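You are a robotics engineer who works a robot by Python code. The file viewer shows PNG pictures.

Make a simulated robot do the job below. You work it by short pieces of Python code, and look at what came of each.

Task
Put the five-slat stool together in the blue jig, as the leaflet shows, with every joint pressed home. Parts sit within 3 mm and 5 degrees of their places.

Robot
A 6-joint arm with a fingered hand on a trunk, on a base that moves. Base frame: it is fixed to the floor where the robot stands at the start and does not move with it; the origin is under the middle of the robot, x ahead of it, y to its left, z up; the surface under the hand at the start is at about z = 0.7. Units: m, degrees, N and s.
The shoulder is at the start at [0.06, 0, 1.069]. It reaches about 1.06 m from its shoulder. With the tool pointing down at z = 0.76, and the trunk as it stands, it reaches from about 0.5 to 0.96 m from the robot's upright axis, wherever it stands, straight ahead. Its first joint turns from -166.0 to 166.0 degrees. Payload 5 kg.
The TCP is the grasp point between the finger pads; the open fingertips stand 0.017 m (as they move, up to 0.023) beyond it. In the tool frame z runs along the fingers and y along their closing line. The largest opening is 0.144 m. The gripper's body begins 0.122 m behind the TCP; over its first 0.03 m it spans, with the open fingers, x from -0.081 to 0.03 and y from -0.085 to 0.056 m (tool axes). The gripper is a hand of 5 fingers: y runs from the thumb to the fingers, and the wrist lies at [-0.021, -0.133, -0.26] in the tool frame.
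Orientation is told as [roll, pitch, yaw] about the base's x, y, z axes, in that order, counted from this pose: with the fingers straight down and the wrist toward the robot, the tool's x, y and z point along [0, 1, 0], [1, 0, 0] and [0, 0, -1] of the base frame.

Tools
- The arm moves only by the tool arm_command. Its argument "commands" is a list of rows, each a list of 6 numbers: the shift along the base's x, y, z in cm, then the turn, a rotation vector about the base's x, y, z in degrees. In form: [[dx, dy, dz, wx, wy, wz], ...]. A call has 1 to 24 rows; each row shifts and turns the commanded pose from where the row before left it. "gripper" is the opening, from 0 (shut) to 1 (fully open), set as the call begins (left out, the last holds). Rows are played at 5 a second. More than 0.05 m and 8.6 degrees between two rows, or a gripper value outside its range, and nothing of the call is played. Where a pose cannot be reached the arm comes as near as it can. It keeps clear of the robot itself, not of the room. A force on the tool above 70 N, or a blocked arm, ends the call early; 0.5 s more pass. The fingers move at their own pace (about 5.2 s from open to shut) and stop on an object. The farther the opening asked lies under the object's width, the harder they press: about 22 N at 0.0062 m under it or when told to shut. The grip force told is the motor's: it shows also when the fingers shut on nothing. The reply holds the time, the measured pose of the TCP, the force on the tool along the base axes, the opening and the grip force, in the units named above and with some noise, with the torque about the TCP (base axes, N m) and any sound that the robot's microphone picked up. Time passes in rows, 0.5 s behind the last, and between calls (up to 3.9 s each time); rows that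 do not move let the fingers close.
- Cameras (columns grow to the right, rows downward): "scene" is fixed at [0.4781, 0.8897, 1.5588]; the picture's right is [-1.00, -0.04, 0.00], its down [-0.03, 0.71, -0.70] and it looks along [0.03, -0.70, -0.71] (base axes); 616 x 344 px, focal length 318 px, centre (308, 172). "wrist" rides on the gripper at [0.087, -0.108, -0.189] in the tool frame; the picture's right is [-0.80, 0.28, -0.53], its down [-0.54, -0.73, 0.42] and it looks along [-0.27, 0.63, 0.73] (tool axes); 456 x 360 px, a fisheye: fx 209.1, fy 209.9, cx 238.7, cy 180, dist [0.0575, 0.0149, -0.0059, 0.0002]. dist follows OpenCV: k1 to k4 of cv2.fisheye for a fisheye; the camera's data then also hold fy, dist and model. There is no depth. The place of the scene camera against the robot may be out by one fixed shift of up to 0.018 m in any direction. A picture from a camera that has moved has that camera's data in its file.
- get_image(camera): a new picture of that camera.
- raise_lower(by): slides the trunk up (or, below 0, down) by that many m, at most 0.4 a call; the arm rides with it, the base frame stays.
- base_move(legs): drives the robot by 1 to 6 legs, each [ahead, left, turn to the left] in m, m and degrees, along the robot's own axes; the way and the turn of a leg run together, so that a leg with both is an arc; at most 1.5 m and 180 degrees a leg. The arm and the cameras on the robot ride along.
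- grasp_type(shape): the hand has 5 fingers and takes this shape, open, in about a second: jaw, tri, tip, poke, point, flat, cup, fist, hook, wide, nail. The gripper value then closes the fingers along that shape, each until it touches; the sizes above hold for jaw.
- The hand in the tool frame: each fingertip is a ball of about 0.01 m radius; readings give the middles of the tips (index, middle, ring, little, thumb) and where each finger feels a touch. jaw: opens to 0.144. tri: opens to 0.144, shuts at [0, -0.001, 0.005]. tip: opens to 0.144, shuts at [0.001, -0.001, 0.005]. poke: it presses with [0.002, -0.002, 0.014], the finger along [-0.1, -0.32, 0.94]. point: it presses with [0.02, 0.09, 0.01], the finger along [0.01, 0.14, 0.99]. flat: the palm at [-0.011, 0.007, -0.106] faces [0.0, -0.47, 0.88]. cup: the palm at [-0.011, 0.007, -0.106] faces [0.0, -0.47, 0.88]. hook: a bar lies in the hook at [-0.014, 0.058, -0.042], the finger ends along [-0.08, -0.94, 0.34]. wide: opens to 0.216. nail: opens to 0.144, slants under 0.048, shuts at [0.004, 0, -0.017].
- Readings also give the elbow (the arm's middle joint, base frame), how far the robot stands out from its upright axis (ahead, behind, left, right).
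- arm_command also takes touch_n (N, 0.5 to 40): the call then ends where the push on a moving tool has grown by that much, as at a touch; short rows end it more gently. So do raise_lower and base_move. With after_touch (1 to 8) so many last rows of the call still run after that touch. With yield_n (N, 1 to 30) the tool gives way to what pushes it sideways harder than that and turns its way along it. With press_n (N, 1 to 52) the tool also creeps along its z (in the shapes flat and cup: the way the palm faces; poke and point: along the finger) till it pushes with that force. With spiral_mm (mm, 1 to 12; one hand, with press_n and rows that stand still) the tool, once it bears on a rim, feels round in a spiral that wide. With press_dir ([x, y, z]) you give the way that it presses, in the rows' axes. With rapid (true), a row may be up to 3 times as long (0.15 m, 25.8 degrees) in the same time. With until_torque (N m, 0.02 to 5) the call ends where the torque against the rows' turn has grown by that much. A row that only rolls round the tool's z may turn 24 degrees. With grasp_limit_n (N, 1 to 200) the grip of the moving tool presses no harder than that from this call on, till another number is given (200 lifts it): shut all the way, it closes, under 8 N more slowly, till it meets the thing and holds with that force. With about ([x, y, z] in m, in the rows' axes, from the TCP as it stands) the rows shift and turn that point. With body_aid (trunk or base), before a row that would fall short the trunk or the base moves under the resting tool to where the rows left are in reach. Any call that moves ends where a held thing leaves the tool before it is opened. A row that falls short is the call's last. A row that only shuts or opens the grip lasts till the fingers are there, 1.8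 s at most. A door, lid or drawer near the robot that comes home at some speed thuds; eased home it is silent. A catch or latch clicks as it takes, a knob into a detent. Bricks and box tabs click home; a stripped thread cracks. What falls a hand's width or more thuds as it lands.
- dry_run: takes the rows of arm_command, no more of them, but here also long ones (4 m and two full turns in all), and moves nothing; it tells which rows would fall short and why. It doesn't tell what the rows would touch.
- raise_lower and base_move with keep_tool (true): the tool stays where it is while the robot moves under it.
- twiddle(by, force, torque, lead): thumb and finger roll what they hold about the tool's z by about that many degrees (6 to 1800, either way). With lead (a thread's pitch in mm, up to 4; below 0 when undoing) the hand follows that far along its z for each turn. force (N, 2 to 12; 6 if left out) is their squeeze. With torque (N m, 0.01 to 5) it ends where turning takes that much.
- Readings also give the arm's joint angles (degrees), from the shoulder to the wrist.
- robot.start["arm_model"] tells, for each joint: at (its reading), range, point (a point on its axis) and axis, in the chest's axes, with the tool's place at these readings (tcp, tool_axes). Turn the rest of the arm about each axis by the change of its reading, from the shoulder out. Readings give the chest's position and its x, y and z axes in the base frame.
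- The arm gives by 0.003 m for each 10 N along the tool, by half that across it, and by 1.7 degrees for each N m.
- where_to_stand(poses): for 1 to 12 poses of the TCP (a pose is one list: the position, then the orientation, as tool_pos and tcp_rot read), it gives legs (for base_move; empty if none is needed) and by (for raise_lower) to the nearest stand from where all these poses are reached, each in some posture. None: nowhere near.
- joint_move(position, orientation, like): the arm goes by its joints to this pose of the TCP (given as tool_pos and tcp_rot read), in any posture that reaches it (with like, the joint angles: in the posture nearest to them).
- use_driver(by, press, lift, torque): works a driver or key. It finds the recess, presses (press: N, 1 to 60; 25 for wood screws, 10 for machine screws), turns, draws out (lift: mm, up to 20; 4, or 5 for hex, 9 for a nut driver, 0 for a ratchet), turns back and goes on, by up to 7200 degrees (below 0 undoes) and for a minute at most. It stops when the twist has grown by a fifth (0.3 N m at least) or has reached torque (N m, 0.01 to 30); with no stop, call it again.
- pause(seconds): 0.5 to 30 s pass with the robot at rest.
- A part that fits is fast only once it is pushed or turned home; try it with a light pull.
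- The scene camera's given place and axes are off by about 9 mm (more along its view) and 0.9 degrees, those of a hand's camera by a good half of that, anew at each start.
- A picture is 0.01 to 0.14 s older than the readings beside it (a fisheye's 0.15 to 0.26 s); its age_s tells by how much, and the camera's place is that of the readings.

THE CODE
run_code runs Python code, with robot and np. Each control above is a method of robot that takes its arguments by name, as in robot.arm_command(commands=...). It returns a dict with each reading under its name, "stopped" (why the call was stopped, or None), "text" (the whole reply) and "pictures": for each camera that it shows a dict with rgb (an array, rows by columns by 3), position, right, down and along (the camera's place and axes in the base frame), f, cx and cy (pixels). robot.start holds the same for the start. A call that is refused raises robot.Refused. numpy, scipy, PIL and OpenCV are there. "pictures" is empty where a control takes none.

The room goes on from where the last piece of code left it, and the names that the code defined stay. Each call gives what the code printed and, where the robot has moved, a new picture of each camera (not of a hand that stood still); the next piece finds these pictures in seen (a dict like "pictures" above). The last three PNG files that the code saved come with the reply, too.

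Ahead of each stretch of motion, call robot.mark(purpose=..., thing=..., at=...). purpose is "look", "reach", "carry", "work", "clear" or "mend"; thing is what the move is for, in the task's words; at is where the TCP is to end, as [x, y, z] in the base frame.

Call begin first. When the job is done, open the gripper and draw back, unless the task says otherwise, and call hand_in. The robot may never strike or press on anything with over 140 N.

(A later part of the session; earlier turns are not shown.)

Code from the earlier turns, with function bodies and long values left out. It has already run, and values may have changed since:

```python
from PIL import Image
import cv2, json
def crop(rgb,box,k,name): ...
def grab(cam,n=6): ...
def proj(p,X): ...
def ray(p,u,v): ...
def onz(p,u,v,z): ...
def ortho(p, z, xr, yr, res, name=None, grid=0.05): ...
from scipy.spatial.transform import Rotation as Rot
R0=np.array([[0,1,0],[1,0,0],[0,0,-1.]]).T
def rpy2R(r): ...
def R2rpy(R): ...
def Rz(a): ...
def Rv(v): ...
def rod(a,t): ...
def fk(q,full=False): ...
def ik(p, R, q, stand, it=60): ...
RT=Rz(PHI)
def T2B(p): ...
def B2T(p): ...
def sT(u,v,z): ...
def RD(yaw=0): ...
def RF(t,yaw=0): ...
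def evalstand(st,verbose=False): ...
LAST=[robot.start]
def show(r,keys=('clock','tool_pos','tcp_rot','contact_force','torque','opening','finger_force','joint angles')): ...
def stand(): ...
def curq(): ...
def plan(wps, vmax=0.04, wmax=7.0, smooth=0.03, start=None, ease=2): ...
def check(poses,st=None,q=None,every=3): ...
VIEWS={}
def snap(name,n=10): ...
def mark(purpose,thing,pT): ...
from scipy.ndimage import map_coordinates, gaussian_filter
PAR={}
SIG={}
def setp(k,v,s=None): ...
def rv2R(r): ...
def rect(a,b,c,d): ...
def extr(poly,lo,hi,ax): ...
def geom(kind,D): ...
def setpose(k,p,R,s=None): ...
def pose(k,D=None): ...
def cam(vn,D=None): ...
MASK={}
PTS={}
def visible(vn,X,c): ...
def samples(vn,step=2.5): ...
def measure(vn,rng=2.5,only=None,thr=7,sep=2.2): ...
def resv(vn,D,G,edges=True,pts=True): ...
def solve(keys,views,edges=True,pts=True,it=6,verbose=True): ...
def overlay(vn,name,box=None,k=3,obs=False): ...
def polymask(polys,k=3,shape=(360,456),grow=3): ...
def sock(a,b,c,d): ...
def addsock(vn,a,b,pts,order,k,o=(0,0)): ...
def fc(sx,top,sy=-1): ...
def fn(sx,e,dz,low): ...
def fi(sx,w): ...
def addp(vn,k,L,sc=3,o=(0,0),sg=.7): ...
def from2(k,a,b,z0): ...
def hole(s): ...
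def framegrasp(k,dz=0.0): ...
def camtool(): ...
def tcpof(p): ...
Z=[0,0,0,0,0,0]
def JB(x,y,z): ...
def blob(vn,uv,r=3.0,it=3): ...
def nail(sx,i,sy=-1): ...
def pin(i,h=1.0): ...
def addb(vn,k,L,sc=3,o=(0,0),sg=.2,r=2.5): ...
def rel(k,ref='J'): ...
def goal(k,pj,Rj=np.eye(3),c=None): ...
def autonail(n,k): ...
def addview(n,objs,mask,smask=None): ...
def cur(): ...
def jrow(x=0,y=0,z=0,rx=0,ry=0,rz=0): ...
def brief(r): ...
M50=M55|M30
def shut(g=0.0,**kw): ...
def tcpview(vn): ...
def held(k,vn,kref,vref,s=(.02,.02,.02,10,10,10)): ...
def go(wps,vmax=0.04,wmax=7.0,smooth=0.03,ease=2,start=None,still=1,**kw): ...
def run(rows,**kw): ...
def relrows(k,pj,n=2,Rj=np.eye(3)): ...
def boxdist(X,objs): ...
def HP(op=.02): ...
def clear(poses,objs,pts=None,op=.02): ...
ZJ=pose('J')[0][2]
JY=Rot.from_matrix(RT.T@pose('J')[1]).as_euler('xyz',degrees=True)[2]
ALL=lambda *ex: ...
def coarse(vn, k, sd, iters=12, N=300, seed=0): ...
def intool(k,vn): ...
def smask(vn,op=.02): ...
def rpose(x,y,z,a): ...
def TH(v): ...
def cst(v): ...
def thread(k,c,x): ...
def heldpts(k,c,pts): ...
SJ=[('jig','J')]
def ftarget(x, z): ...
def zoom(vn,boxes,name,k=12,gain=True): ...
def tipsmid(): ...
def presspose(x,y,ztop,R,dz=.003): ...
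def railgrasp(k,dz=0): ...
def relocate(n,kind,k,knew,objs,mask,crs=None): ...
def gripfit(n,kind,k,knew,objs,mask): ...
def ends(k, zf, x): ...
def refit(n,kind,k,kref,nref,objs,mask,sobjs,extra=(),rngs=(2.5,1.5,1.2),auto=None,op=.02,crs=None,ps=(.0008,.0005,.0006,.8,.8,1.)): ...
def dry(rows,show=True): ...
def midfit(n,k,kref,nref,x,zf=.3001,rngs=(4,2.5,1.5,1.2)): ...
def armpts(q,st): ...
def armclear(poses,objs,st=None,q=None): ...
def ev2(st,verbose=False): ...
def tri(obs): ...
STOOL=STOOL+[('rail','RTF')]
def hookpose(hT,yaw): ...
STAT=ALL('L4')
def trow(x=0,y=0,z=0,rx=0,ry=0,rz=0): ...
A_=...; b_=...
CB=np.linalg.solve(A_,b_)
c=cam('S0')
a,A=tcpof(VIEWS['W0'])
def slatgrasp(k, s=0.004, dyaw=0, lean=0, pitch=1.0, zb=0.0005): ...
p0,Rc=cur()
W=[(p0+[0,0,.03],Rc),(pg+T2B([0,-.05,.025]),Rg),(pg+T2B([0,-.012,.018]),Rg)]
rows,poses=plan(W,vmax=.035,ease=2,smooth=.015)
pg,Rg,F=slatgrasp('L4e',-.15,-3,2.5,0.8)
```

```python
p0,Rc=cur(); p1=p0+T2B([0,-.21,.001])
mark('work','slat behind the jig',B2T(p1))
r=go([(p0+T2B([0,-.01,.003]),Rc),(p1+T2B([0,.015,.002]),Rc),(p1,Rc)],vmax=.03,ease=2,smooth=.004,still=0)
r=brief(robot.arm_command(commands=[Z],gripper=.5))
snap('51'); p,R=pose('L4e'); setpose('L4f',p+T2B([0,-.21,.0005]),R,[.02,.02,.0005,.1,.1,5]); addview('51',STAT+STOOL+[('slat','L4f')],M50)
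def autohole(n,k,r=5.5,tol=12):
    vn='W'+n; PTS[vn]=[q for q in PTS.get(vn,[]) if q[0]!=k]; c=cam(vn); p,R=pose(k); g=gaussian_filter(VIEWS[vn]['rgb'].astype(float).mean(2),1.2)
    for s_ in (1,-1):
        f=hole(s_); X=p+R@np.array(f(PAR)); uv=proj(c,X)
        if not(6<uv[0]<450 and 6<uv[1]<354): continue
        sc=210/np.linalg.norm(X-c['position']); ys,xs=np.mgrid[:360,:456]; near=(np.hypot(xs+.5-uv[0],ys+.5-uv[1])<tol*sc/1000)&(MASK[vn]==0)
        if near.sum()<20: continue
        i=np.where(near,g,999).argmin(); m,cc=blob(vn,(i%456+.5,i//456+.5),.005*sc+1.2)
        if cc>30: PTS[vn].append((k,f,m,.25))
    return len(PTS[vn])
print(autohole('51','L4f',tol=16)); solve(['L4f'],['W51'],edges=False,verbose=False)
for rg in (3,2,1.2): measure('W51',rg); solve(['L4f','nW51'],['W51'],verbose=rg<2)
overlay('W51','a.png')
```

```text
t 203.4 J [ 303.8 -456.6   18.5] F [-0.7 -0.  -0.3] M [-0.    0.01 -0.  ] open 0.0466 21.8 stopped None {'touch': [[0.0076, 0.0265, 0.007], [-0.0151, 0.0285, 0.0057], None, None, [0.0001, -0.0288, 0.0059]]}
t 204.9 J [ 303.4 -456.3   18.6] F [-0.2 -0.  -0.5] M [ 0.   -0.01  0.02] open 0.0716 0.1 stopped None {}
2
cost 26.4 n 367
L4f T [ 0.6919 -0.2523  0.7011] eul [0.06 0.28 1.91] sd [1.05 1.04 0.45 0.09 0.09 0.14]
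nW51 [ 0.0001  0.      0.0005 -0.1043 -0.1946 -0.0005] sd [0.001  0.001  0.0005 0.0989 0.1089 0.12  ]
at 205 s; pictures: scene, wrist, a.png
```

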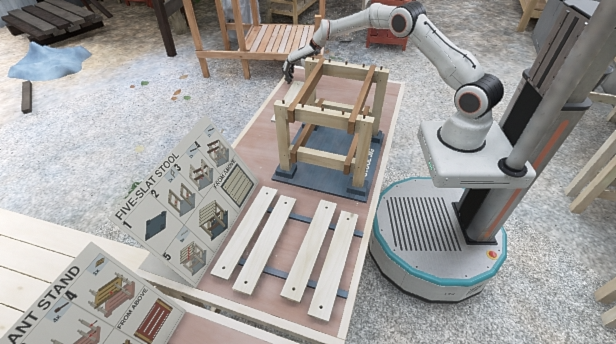

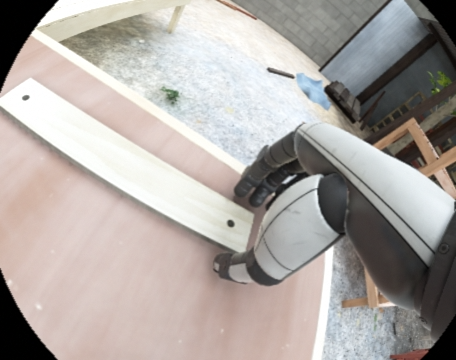

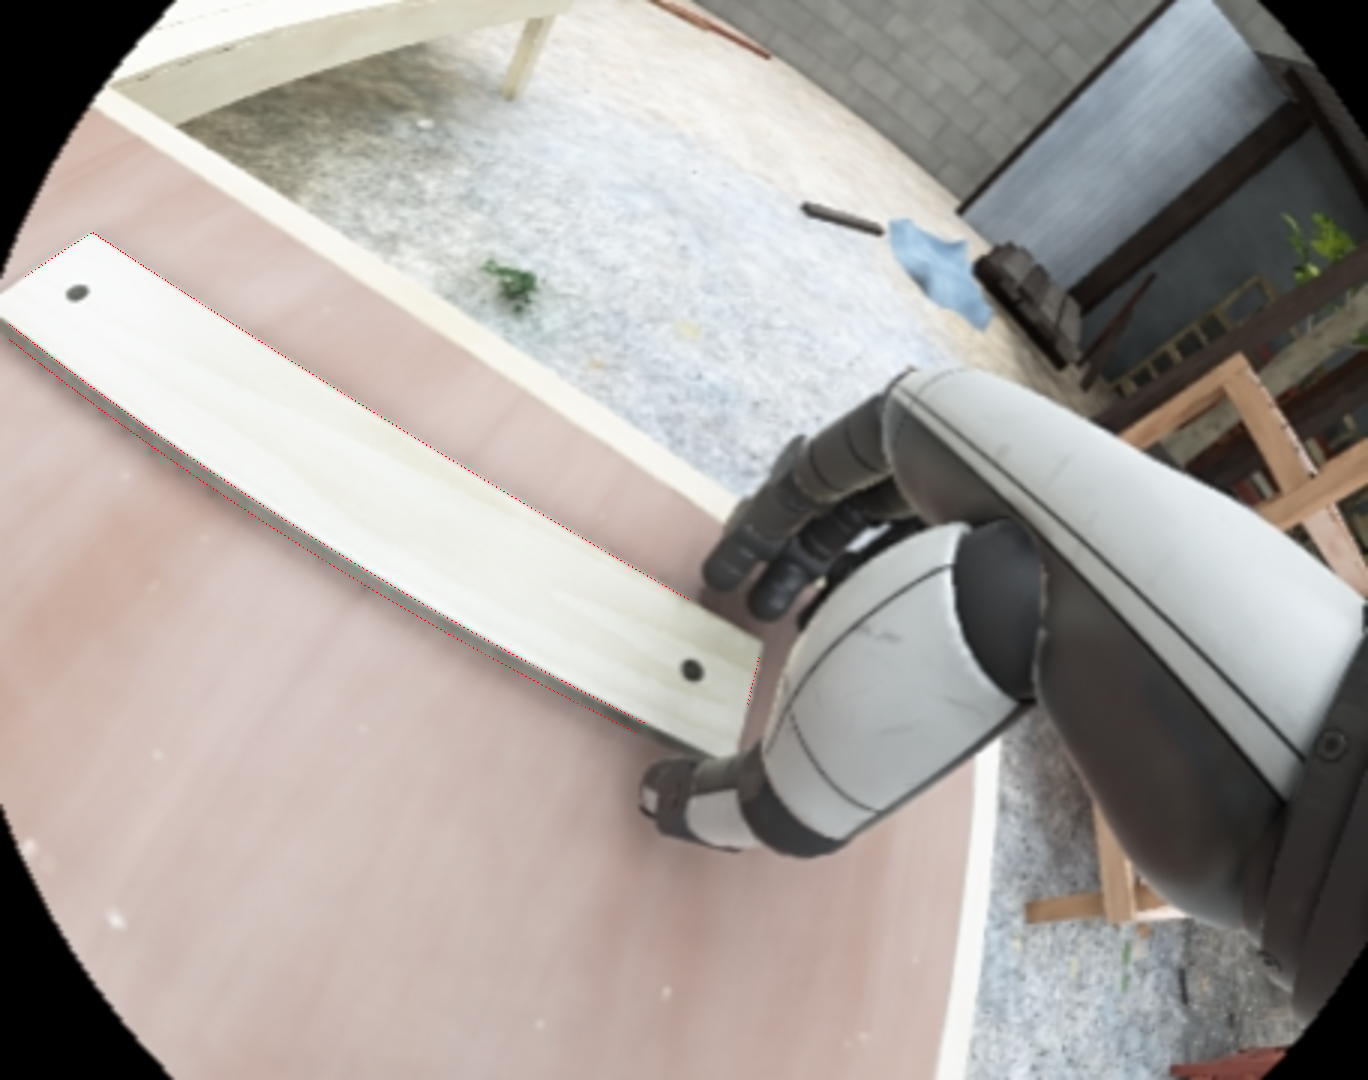

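```python
pg,Rg,F=slatgrasp('L4f',.002,0,0,0.3)
mark('reach','first slat',B2T(pg)); p0,Rc=cur()
r=go([(p0+T2B([0,.01,.02]),Rc),(pg+[0,0,.025],Rg)],vmax=.035,ease=1,smooth=.008,still=0)
r=brief(robot.grasp_type(shape='tri')); print(r['fingertips'])
r=brief(robot.arm_command(commands=[Z],gripper=.5)); 
if r['opening']>.076: r=brief(robot.arm_command(commands=[Z]*3))
print(r['fingertips'])
snap('52'); crop(VIEWS['W52']['rgb'],(0,0,456,360),3,'a.png')
```

```text
t 206.7 J [ 296.5 -306.5   42.6] F [-0.2  0.  -0.5] M [0.01 0.   0.02] open 0.0719 0.1 stopped None {}
t 207.6 J [ 296.5 -306.6   42.7] F [-0.5 -0.1 -0.7] M [-0.03 -0.03 -0.01] open 0.1425 0.0 stopped None {}
[[0.012, 0.0799, 0.0047], [-0.0126, 0.082, 0.0058], [-0.0365, -0.0109, -0.0732], [-0.0519, -0.0122, -0.0807], [0.0003, -0.0815, 0.0036]]
t 209.7 J [ 296.5 -306.6   42.6] F [ 0.2  0.1 -0.1] M [-0.01 -0.01 -0.04] open 0.0661 0.0 stopped None {}
[[0.0124, 0.0433, 0.0055], [-0.0126, 0.0414, 0.0044], [-0.0343, -0.0098, -0.0804], [-0.0509, -0.0123, -0.0888], [0.0002, -0.0417, 0.0037]]
at 210 s; pictures: scene, wrist, a.png
```

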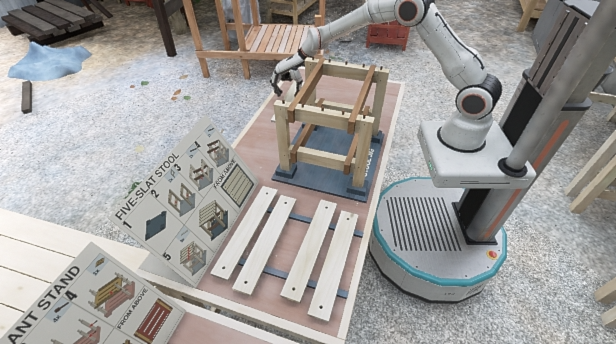

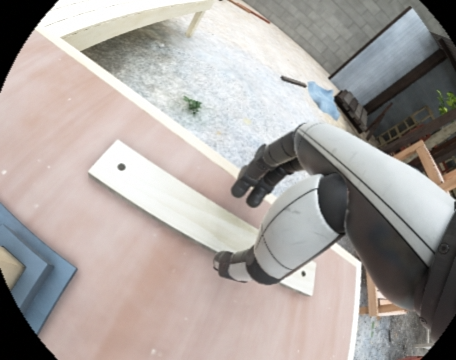

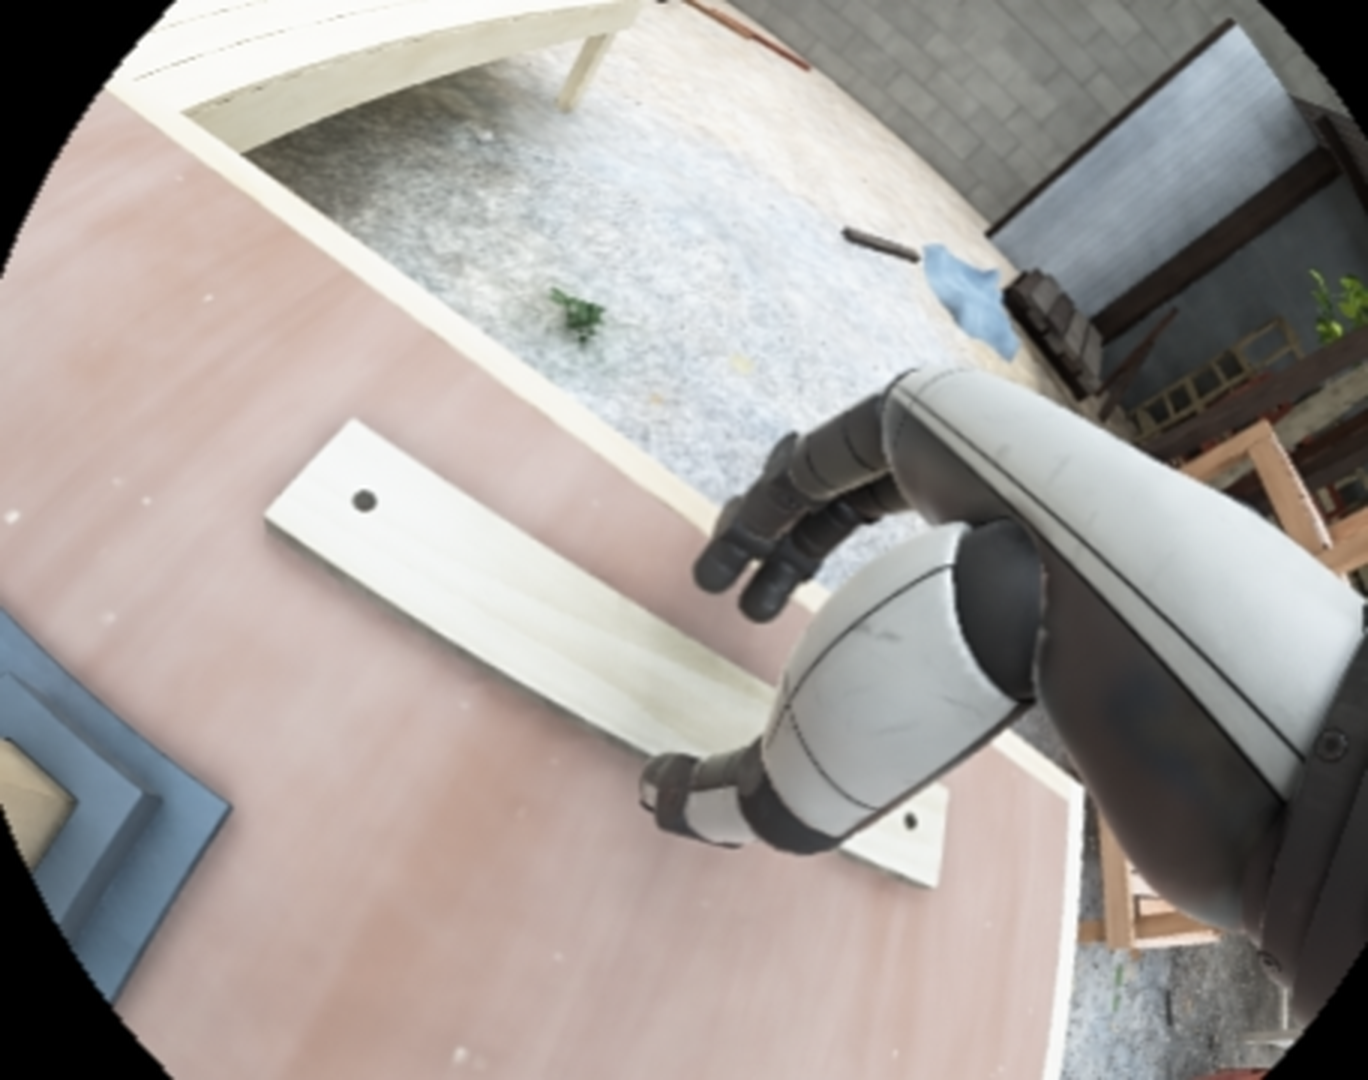

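```python
HB3=[(885,395),(900,370),(960,362),(1020,378),(1368,600),(1368,1080),(1230,1080),(1230,930),(1150,890),(1080,790),(1030,710),(915,790),(835,850),(790,855),(740,800),(775,690),(800,615),(870,550)]
MT=polymask([HB3,[(885,395),(790,432),(692,565),(695,600),(755,640),(810,625),(900,550)],[(770,735),(655,735),(636,790),(655,830),(735,850),(790,850)]],grow=2)
def relocslat(n,k,knew,tol=10):
    snap(n); p,R=pose(k); setpose(knew,p,R,[.02,.02,.0007,.1,.1,5]); addview(n,STAT+STOOL+[('slat',knew)],MT); SIG['nW'+n][:]=[.0015]*3+[.3]*3
    print('holes',autohole(n,knew,tol=tol)); solve([knew],['W'+n],edges=False,verbose=False)
    for rg in (3,2,1.2): measure('W'+n,rg); solve([knew,'nW'+n],['W'+n],verbose=rg<2)
    print('moved',np.round((pose(knew)[0]-p)*1000,1))
relocslat('52','L4f','L4g')
pg,Rg,F=slatgrasp('L4g',.001,0,0,0.3)
r=go([(pg+[0,0,.005],Rg),(pg+[0,0,-.004],Rg)],vmax=.005,smooth=.002,ease=0,start=tcpview('W52'),touch_n=2.5)
r=shut()
def slatfit(n,k,kref,nref=None,extra=()):
    snap(n)
    if nref is None: p,R=pose(kref); setpose(k,p,R,[.02,.02,.005,3,5,5])
    else: held(k,'W'+n,kref,'W'+nref)
    addview(n,STAT+STOOL+[('slat',k)],MT); print('holes',autohole(n,k,tol=14)); sg=SIG[k].copy(); SIG[k][:]=[.002,.002,.002,2,1,3]; solve([k],['W'+n],edges=False,verbose=False); SIG[k][:]=sg
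    for rg in (4,2.5,1.2): measure('W'+n,rg); solve([k,'nW'+n],['W'+n],verbose=rg<2)
    print('in tool',intool(k,'W'+n))
slatfit('53','L4h','L4g')
mark('carry','first slat',B2T(JB(-.122,0,ZJ+.33)))
r=brief(robot.arm_command(commands=[trow(z=6),trow(z=10),trow(z=14),trow(z=14),Z,Z]))
slatfit('54','L4i','L4h','53'); overlay('W54','a.png')
```

```text
holes 2
cost 21.8 n 386
L4g T [ 0.6927 -0.2522  0.7011] eul [0.03 0.32 1.59] sd [0.69 0.44 0.61 0.1  0.1  0.21]
nW52 [ 0.0002  0.0004 -0.0001  0.1041 -0.4782 -0.092 ] sd [0.0007 0.0005 0.0006 0.1884 0.1984 0.1918]
moved [ 0.8 -0.2 -0.1]
t 211.6 J [ 297.6 -304.2   13.7] F [ 1.  -0.1  1.2] M [-0.01  0.03 -0.03] open 0.0712 0.0 stopped stopped in row 6: the force on the tool changed by as much as was asked; the commanded pose now lies on the row's line, as far along as the tool got {'touch': [None, None, None, None, [0.0065, -0.0535, 0.0166]], 'stopped in row 6': "the force on the tool changed by as much as was asked; the commanded pose now lies on the row's line, as far along as the tool got"}
t 213.4 J [ 297.5 -304.4   13.8] F [-0.6  0.   1.5] M [-0.02  0.11 -0.01] open 0.0488 22.1 stopped None {'touch': [[0.0118, 0.026, 0.0054], [-0.0135, 0.0264, 0.0055], None, None, [0.0017, -0.0296, 0.0054]]}
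[[0.0121, 0.0324, 0.0049], [-0.0133, 0.0345, 0.0049], [-0.035, -0.0092, -0.088], [-0.0516, -0.0094, -0.096], [-0.0001, -0.0375, 0.0043]]
holes 2
cost 20.8 n 396
L4h T [ 0.6924 -0.2521  0.7005] eul [-0.12  0.97  1.64] sd [0.49 0.38 0.76 0.3  0.33 0.15]
nW53 [-0.0009  0.0001 -0.0002  0.0262 -0.0202  0.0189] sd [0.0003 0.0003 0.0007 0.117  0.1163 0.1008]
in tool (array([  0.2,  -1.8, -15.9]), array([ 0.11,  0.89, -0.07]))
t 214.8 J [ 297.  -305.7   59.4] F [-0.3  0.3 -0.9] M [-0.04 -0.02 -0.  ] open 0.0483 22.0 stopped None {'touch': [[0.0119, 0.027, 0.0052], [-0.0132, 0.025, 0.0048], None, None, [-0.0004, -0.0287, 0.0054]]}
holes 2
cost 25.5 n 443
L4i T [ 0.6917 -0.252   0.7441] eul [0.08 0.34 1.57] sd [0.44 0.4  0.95 0.25 0.3  0.13]
nW54 [ 0.     -0.0001 -0.0003 -0.0035 -0.0412 -0.0015] sd [0.0004 0.0003 0.0009 0.116  0.1178 0.1041]
in tool (array([  0.1,  -1.5, -16.3]), array([ 0.33,  0.43, -0.06]))
at 215 s; pictures: scene, wrist, a.png
```

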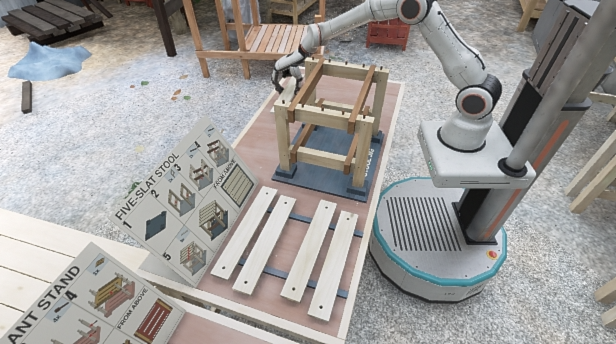

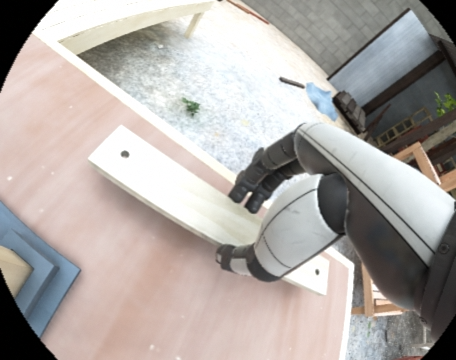

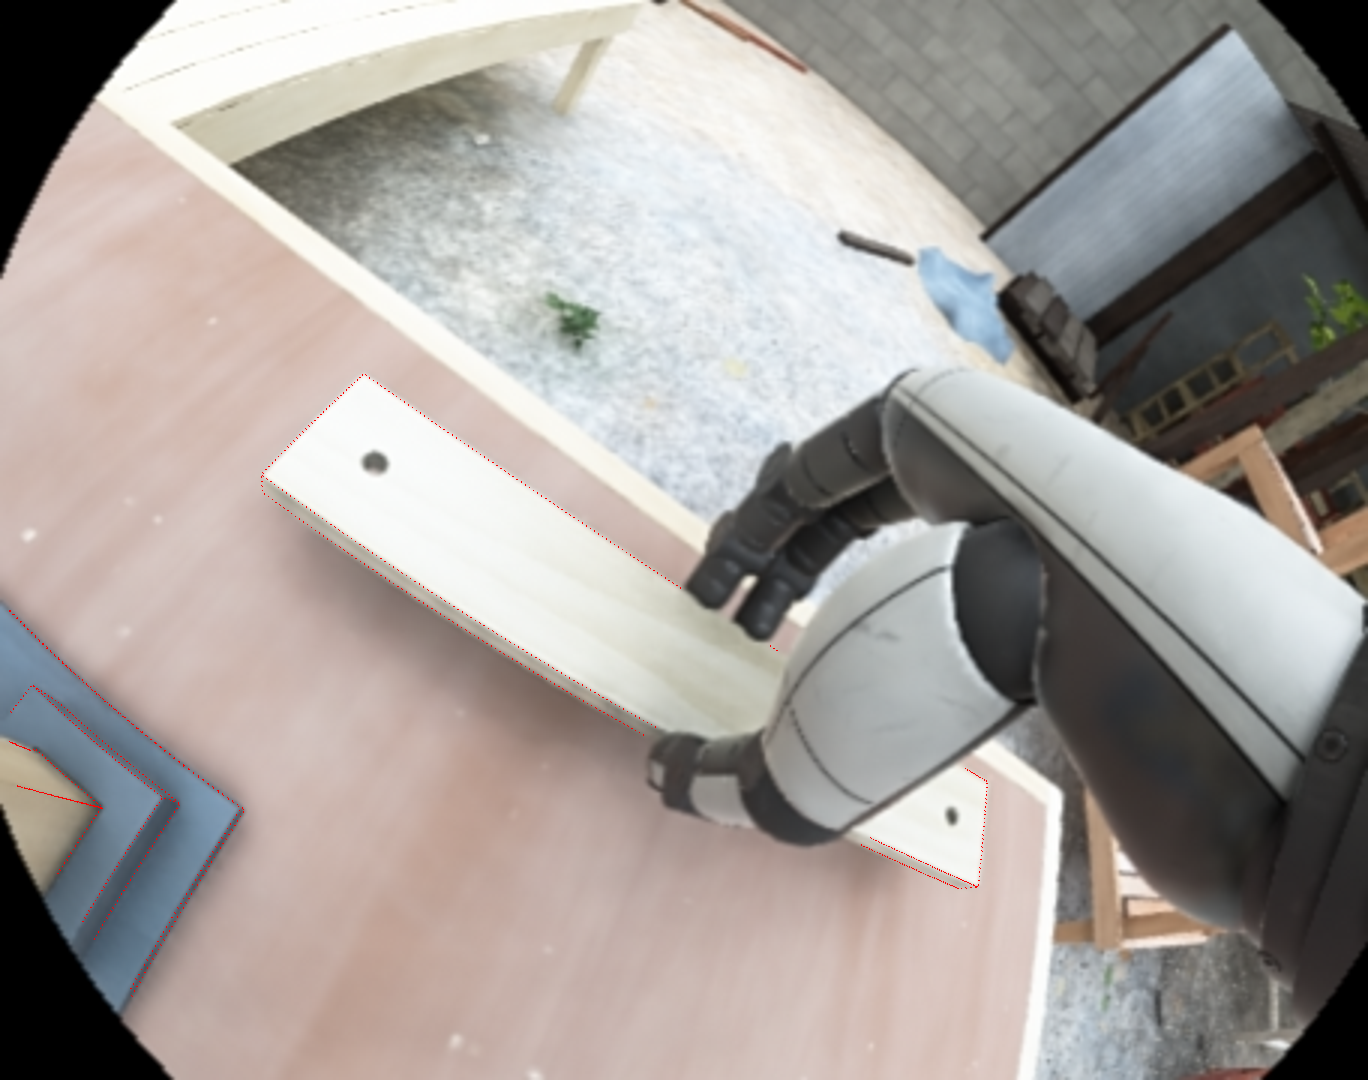

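```python
from scipy.spatial import ConvexHull
def pinhull(vn,fk_,i,par):
    sp,rr,hh,ch=par[:4]; p,R=pose(fk_); t=np.linspace(0,2*np.pi,40,endpoint=False); X=np.concatenate([np.c_[i*sp+a*np.cos(t),a*np.sin(t),np.full(40,PAR['frame'][1]+z)] for a,z in ((rr,0),(rr,hh-ch),(rr-ch*par[4],hh))])
    uv=proj(cam(vn),X@R.T+p); return uv[ConvexHull(uv).vertices]
for vn in ('W20','W31','W35','W46','W43','W19'):
    measure(vn,1.5); solve(['n'+vn],[vn],verbose=False)
PP=[('W20','FA',0),('W20','FA',1),('W20','FA',2),('W31','FA',-2),('W31','FA',-1),('W46','FA',-1),('W46','FA',0),('W46','FA',2),('W35','FB',-2),('W35','FB',-1),('W35','FB',0),('W19','FB',1),('W19','FB',2),('W19','FA',-2),('W46','FB',0)]
def pinshow(par):
    T=[]
    for vn,f,i in PP:
        hl=pinhull(vn,f,i,par); m=hl.mean(0); n=int(np.ptp(hl,axis=0).max()*.65+3); x0,y0=int(m[0])-n,int(m[1])-n; k=280/(2*n)
        im=np.array(Image.fromarray(VIEWS[vn]['rgb']).crop((x0,y0,x0+2*n,y0+2*n)).resize((280,280),Image.BICUBIC)); cv2.polylines(im,[np.int32((hl-[x0,y0])*k)],True,(0,255,0),1); T.append(im)
    Image.fromarray(np.vstack([np.hstack(T[i:i+5]) for i in (0,5,10)])).save('a.png')
pinshow([.0607,.004,.014,.001,1])
P={}
for i in range(4): a=B2T(pose('L%d'%i)[0]); P['s%d'%i]=((a[0],a[1],.73),RD(),STOOL); P['su%d'%i]=((a[0]*.5+.2,a[1]-.03,1.06),RD(),STOOL)
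for x in (-.14,.122):
    for y in (-.145,0,.145): P['t%s%s'%(x,y)]=(B2T(JB(x,y,1.04)),RD(),STOOL)
res=[]
for u in (-.24,-.22,-.2,-.18):
  for v in (.05,.1,.15,.2):
        b=T2B([u,v,0]); o=ev2([b[0],b[1],0,.968]); res.append((round(float(o.min()),1),u,v,list(P)[o.argmin()]))
res.sort(reverse=True); print(res); b=T2B([-.21,.12,0]); ev2([b[0],b[1],0,.968],True)
```

```text
[(25.1, -0.22, 0.05, 't-0.140'), (23.5, -0.2, 0.1, 's2'), (23.2, -0.22, 0.1, 's2'), (23.1, -0.24, 0.1, 's2'), (22.7, -0.2, 0.05, 't-0.140'), (22.4, -0.24, 0.05, 'su0'), (21.5, -0.18, 0.1, 't-0.140'), (20.5, -0.18, 0.05, 't-0.140'), (20.1, -0.2, 0.15, 's2'), (19.9, -0.22, 0.15, 's2'), (19.7, -0.24, 0.15, 's2'), (19.5, -0.18, 0.15, 's3'), (16.4, -0.22, 0.2, 's2'), (16.3, -0.24, 0.2, 's2'), (15.7, -0.2, 0.2, 's3'), (13.1, -0.18, 0.2, 's3')]
   s0 [-12.  50.  71. -44.  35.  45.] 0.0 0.065 68 102
   su0 [-14.  22.  68. -39.  69.  17.] 0.0 0.082 66 270
   s1 [-17.  41.  86. -54.  32.  61.] 0.0 0.061 61 134
   su1 [-18.  18.  74. -42.  69.  22.] 0.0 0.088 72 287
   s2 [-24.  26. 112. -71.  30.  88.] 0.0001 0.055 35 153
   su2 [-20.   6.  88. -43.  66.  26.] 0.0 0.102 59 297
   s3 [-33.  21. 120. -75.  34.  97.] 0.0 0.064 27 205
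   su3 [-25.   4.  91. -47.  69.  31.] 0.0001 0.105 56 318
   t-0.14-0.145 [ 57. -14. 112.  11.  65. -69.] 0.0 0.107 35 246
   t-0.140 [ 34. -25. 121.  -1.  58. -40.] 0.0 0.083 26 267
   t-0.140.145 [  5. -27. 122. -24.  56.  -1.] 0.0001 0.08 25 241
   t0.122-0.145 [ 40.  24.  68.   0.  64. -48.] 0.0 0.084 66 216
   t0.1220 [ 26.  17.  78.  -7.  57. -29.] 0.0 0.095 69 234
   t0.1220.145 [ 11.  16.  79. -19.  56.  -8.] 0.0 0.095 68 209
at 215 s; pictures: a.png
```

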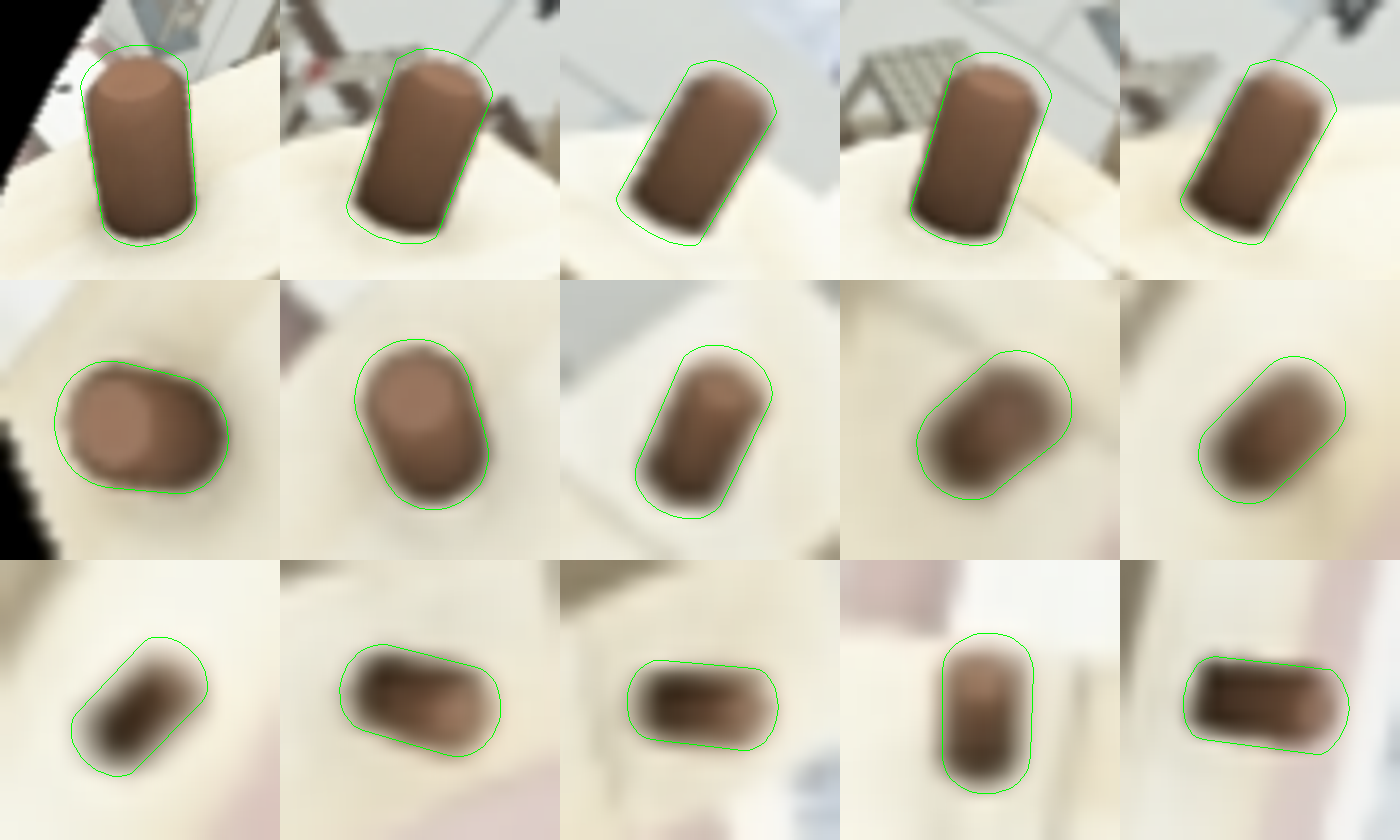

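```python
SPR=np.array([(x,y,z) for y in np.linspace(-.172,.172,50) for x in (-.0285,0,.0285) for z in (0,.012)]); PS=.0607; HF=PAR['frame'][1]
c=tcpview('W54'); W=[(c[0]+[0,0,.05],c[1]),(T2B([.65,-.24,1.03]),c[1]),(T2B([.57,-.18,1.078]),RD(JY))]
rows,poses=plan(W,ease=2,smooth=.02); ok=dry(rows); cl=clear(poses,STOOL,heldpts('L4i',c,SPR),op=.05); print(ok,*cl,armclear(poses,STOOL),sep='\n')
assert ok and cl[0].min()>15 and cl[1].min()>20
r=run(rows)
bx,by,bh=LAST[0]['robot x, y, heading']; b=T2B([-.225,.08,0])
r=brief(robot.base_move(legs=[[float(b[0]-bx),float(b[1]-by),0]])); print(r['robot x, y, heading'],r['chest position'])
m,ya,d=ftarget(-2*PS,HF+.01); print(m,ya,d)
W=[goal('L4i',[m[0]+.01,m[1],.355],Rz(ya),c=c),goal('L4i',[m[0],m[1],.333],Rz(ya),c=c)]
rows,poses=plan(W,ease=3,vmax=.035,smooth=.015); ok=dry(rows); print(ok,clear(poses,STOOL,heldpts('L4i',c,SPR),op=.05)[1]); assert ok
r=run(rows+[Z]*4)
def hoverfit(n,k,kref,nref,i):
    snap(n); refit(n,'slat',k,kref,nref,STAT+STOOL,MT,SJ+STOOL,extra=['FA','FB'],rngs=(4,2.5,1.5,1.2),op=.05,ps=(.0005,.0005,.0006,.6,.5,.6)); e=np.array(ends(k,HF,i*PS)); print('ends',e.tolist()); return e
e=hoverfit('55','L4j','L4i','54',-2)
overlay('W55','a.png');overlay('S55','b.png',(320,30,420,150),10)
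```

```text
True
[ 47.  47.  45.  56.  81. 107. 137. 142. 123. 102.  91.  86.]
[110. 109. 104.  97.  90.  83.  76.  67.  49.  39.  41.  40.]
[ 95. 105. 122. 141. 153. 162. 168. 173. 188. 202. 210. 214.]
t 218.3 J [ 172.9 -235.1  372.8] F [ 0.   0.2 -1.6] M [ 0.05 -0.02  0.02] open 0.0484 22.6 stopped None {'touch': [[0.0117, 0.0257, 0.0052], [-0.0129, 0.0253, 0.0053], None, None, [-0.0002, -0.0302, 0.0055]]}
t 220.2 J [ 53.  -64.4 373.6] F [ 1.   0.6 -1. ] M [-0.08 -0.02 -0.  ] open 0.0483 21.9 stopped None {'touch': [[0.0127, 0.0265, 0.0055], [-0.012, 0.0265, 0.0052], None, None, [0.0005, -0.0304, 0.0064]]}
[-0.2, 0.1399, 0.0] [-0.1917, 0.1408, 0.9685]
[-0.12152785  0.0008201   0.32053281] -0.05474856428090473 0.2894090759493662
True [33. 31. 31. 31. 31. 31. 29. 16.  9.]
t 223.7 J [-120.8    2.3  349.3] F [ 0.1  0.  -1.2] M [-0.04 -0.02 -0.01] open 0.0483 21.9 stopped None {'touch': [[0.0112, 0.0263, 0.0048], [-0.0131, 0.0265, 0.0049], None, None, [0.0003, -0.0294, 0.0059]]}
cost 146.0 n 1731
L4j T [0.2809 0.0633 1.0373] eul [-0.66 -0.06 -1.66] sd [0.25 0.28 0.28 0.13 0.23 0.06]
nW55 [ 0.001  -0.0015  0.001   0.1426  0.1216 -0.059 ] sd [0.0002 0.0003 0.0002 0.0466 0.0502 0.0321]
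FA T [0.4057 0.2064 0.7127] eul [ 0.17  0.09 -1.21] sd [0.29 0.4  0.16 0.09 0.05 0.09]
FB T [ 0.4    -0.0844  0.7128] eul [ 0.1   0.06 -1.09] sd [0.3  0.66 0.19 0.18 0.05 0.18]
rel L4j [-121.4   -0.1  335.1] [-0.66 -0.06 -0.45]
rel FA [  0.3 145.7  10.5] [0.17 0.08 0.  ]
rel FB [   0.7 -145.2   10.5] [0.1  0.06 0.13]
in tool (array([ -0.3,  -1.5, -15.2]), array([-0.37,  0.18, -0.36]))
ends [[0.3, 0.4, 22.6], [-2.2, 0.6, 26.0]]
at 224 s; pictures: scene, wrist, a.png, b.png
```

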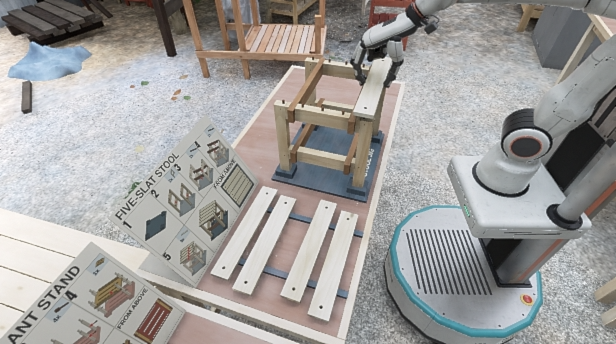

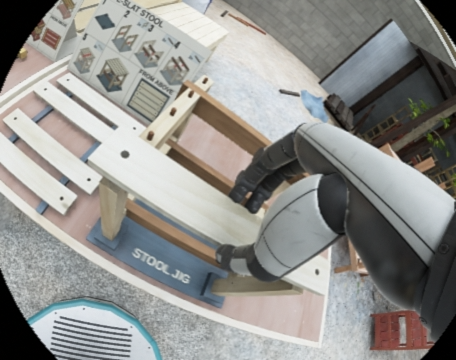

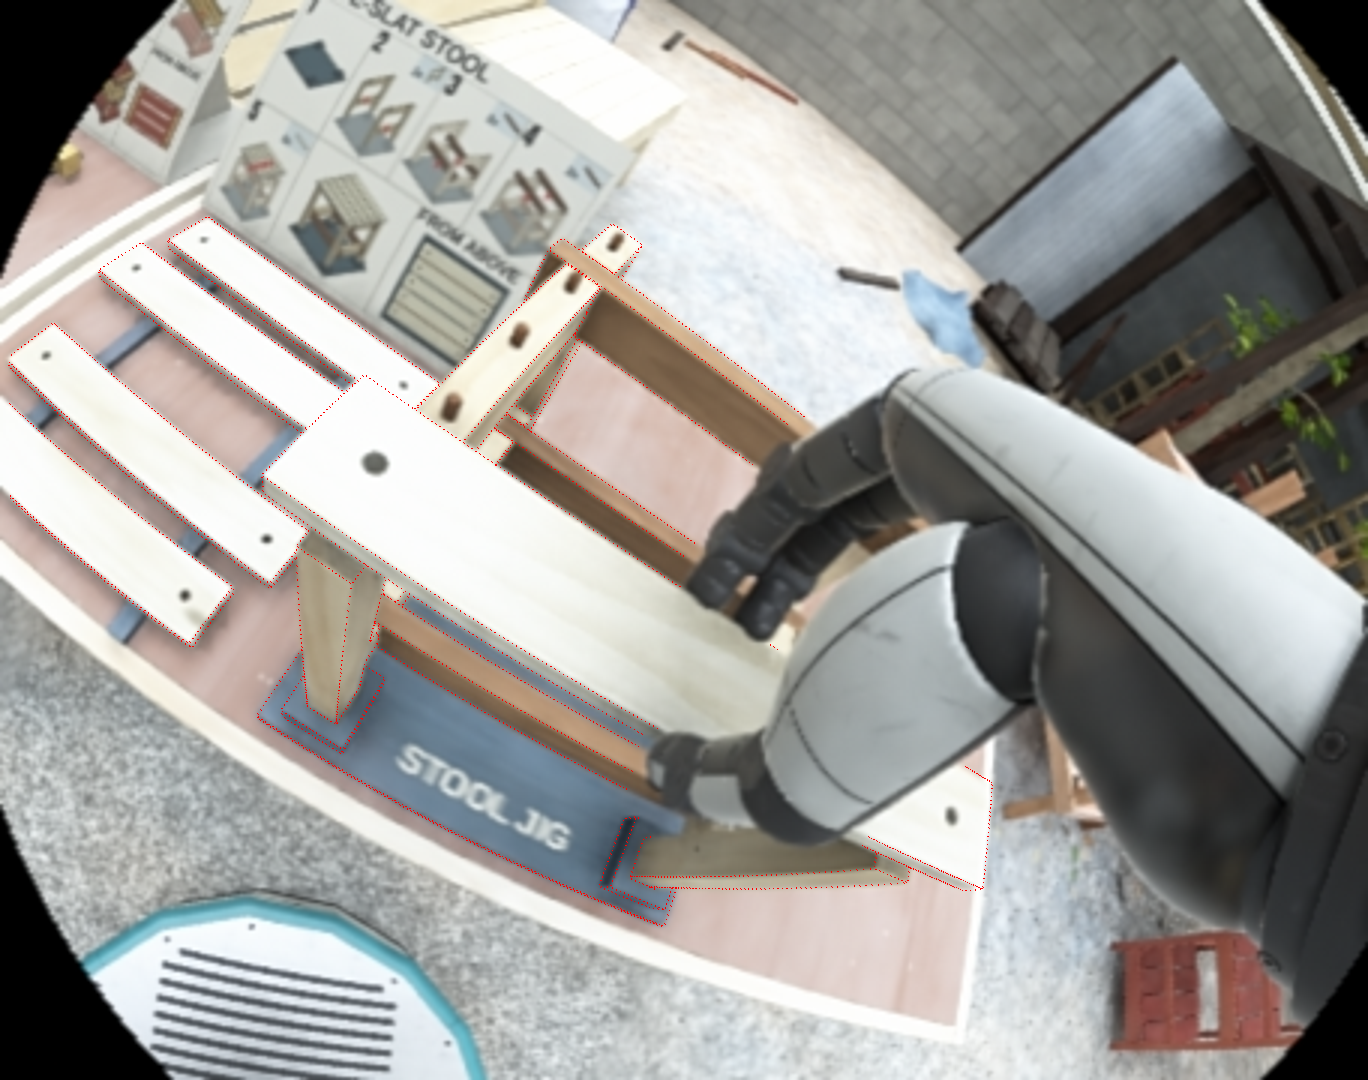

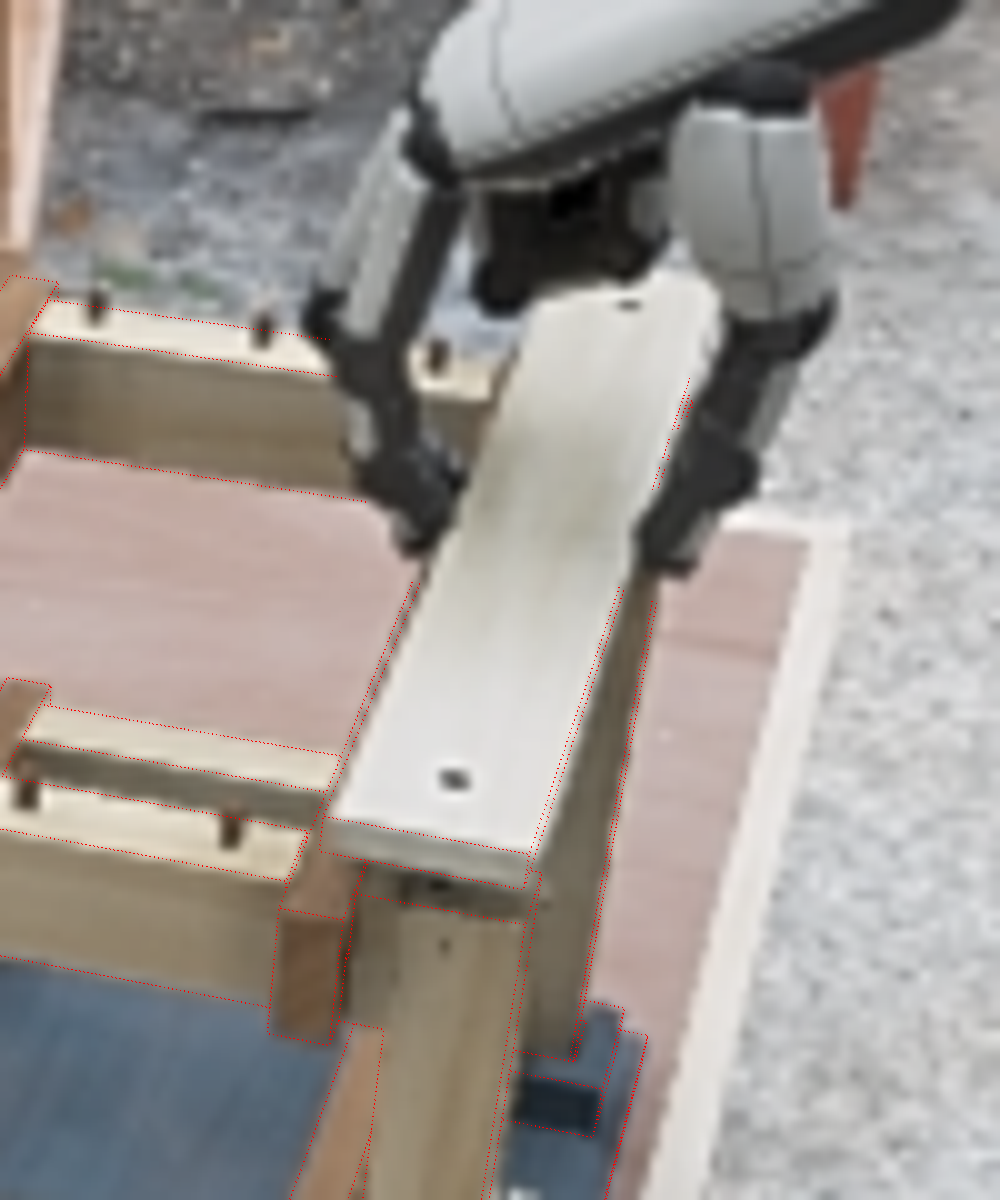

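```python
import inspect
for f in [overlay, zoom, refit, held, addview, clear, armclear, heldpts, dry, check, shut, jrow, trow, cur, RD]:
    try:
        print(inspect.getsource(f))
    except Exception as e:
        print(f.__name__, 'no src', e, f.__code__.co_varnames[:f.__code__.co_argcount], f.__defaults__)
print(LAST[0]['text'])
print(STAT, STOOL, SJ)
from PIL import Image
Image.fromarray(VIEWS['W55']['rgb'].astype(np.uint8)).resize((456*3,360*3),Image.BICUBIC).save('w.png')
Image.fromarray(VIEWS['S55']['rgb'].astype(np.uint8)).resize((616*2,344*2),Image.BICUBIC).save('s.png')
```

```text
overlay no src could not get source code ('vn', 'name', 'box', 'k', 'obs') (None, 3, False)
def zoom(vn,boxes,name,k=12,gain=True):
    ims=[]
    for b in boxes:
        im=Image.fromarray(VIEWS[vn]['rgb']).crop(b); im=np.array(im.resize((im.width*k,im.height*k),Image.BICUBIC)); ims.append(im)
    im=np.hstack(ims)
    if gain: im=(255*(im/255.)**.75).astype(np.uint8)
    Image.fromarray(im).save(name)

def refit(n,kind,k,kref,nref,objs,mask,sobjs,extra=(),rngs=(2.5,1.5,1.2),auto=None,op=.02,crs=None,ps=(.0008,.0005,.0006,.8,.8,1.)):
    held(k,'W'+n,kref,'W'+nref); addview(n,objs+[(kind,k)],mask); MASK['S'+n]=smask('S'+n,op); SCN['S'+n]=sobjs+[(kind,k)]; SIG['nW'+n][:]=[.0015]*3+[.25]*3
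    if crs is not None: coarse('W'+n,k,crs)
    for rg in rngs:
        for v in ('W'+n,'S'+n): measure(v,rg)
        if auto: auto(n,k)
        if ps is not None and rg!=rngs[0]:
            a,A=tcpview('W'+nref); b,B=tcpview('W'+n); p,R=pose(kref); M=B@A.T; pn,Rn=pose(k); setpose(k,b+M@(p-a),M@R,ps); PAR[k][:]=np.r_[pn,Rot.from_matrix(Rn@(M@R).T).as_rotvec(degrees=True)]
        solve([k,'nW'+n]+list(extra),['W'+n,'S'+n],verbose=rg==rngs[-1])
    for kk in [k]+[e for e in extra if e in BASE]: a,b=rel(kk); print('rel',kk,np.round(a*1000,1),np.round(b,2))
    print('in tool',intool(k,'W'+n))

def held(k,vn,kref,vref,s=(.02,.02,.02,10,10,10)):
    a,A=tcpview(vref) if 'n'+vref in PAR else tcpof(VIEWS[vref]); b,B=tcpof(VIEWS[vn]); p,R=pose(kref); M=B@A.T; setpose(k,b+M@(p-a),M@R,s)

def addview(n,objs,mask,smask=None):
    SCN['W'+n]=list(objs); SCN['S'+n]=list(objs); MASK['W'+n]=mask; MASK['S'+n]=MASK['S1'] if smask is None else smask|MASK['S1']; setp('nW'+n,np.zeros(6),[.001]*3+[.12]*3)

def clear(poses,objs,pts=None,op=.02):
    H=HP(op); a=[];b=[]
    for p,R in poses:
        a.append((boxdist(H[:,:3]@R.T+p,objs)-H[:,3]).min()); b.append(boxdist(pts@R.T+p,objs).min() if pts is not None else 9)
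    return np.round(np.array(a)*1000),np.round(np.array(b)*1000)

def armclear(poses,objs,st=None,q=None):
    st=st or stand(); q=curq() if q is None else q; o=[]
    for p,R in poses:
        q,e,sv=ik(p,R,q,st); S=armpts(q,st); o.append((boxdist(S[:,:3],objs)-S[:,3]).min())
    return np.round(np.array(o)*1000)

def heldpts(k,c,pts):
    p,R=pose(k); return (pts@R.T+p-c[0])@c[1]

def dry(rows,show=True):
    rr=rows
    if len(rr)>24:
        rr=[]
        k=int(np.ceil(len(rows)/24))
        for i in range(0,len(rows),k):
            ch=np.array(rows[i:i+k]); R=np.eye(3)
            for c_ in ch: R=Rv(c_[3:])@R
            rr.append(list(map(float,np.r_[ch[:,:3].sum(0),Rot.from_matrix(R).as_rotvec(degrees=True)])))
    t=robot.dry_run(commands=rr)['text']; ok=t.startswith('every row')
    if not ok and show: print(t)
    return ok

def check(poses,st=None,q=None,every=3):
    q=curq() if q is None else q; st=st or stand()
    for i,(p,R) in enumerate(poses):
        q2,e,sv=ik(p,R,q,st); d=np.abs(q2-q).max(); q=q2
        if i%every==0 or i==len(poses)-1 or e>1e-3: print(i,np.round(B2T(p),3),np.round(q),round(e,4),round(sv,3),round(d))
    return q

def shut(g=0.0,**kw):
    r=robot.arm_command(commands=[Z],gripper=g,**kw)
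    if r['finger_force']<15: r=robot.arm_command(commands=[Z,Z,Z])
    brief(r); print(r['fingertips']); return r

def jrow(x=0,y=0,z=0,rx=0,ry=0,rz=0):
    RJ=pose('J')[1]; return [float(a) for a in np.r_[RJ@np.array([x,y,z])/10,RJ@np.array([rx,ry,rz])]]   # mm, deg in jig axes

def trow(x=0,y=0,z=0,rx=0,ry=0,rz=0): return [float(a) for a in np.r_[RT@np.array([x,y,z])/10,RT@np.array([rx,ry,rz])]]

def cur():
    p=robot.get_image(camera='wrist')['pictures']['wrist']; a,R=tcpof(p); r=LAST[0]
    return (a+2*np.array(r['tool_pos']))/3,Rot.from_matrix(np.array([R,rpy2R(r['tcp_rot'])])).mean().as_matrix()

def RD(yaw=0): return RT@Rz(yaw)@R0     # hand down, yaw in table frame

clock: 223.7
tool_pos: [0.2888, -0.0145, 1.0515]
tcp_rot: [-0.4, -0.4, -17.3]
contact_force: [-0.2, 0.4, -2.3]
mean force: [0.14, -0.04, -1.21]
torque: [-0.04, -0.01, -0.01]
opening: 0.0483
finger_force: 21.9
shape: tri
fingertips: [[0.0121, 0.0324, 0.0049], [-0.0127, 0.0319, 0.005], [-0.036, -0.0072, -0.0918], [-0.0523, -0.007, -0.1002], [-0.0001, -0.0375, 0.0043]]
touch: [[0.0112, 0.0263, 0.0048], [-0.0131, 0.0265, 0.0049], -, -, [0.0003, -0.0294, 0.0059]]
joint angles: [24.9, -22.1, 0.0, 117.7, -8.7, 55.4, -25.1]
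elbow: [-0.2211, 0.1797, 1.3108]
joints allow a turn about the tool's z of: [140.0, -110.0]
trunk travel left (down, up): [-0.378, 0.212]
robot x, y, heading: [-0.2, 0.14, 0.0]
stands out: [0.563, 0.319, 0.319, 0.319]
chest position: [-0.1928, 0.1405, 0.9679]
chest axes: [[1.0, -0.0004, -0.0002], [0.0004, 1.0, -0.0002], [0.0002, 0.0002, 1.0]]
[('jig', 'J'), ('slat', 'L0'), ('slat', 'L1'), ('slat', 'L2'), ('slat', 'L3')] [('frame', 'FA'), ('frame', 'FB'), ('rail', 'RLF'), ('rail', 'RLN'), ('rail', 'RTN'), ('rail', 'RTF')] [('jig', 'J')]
at 224 s; pictures: w.png, s.png
```

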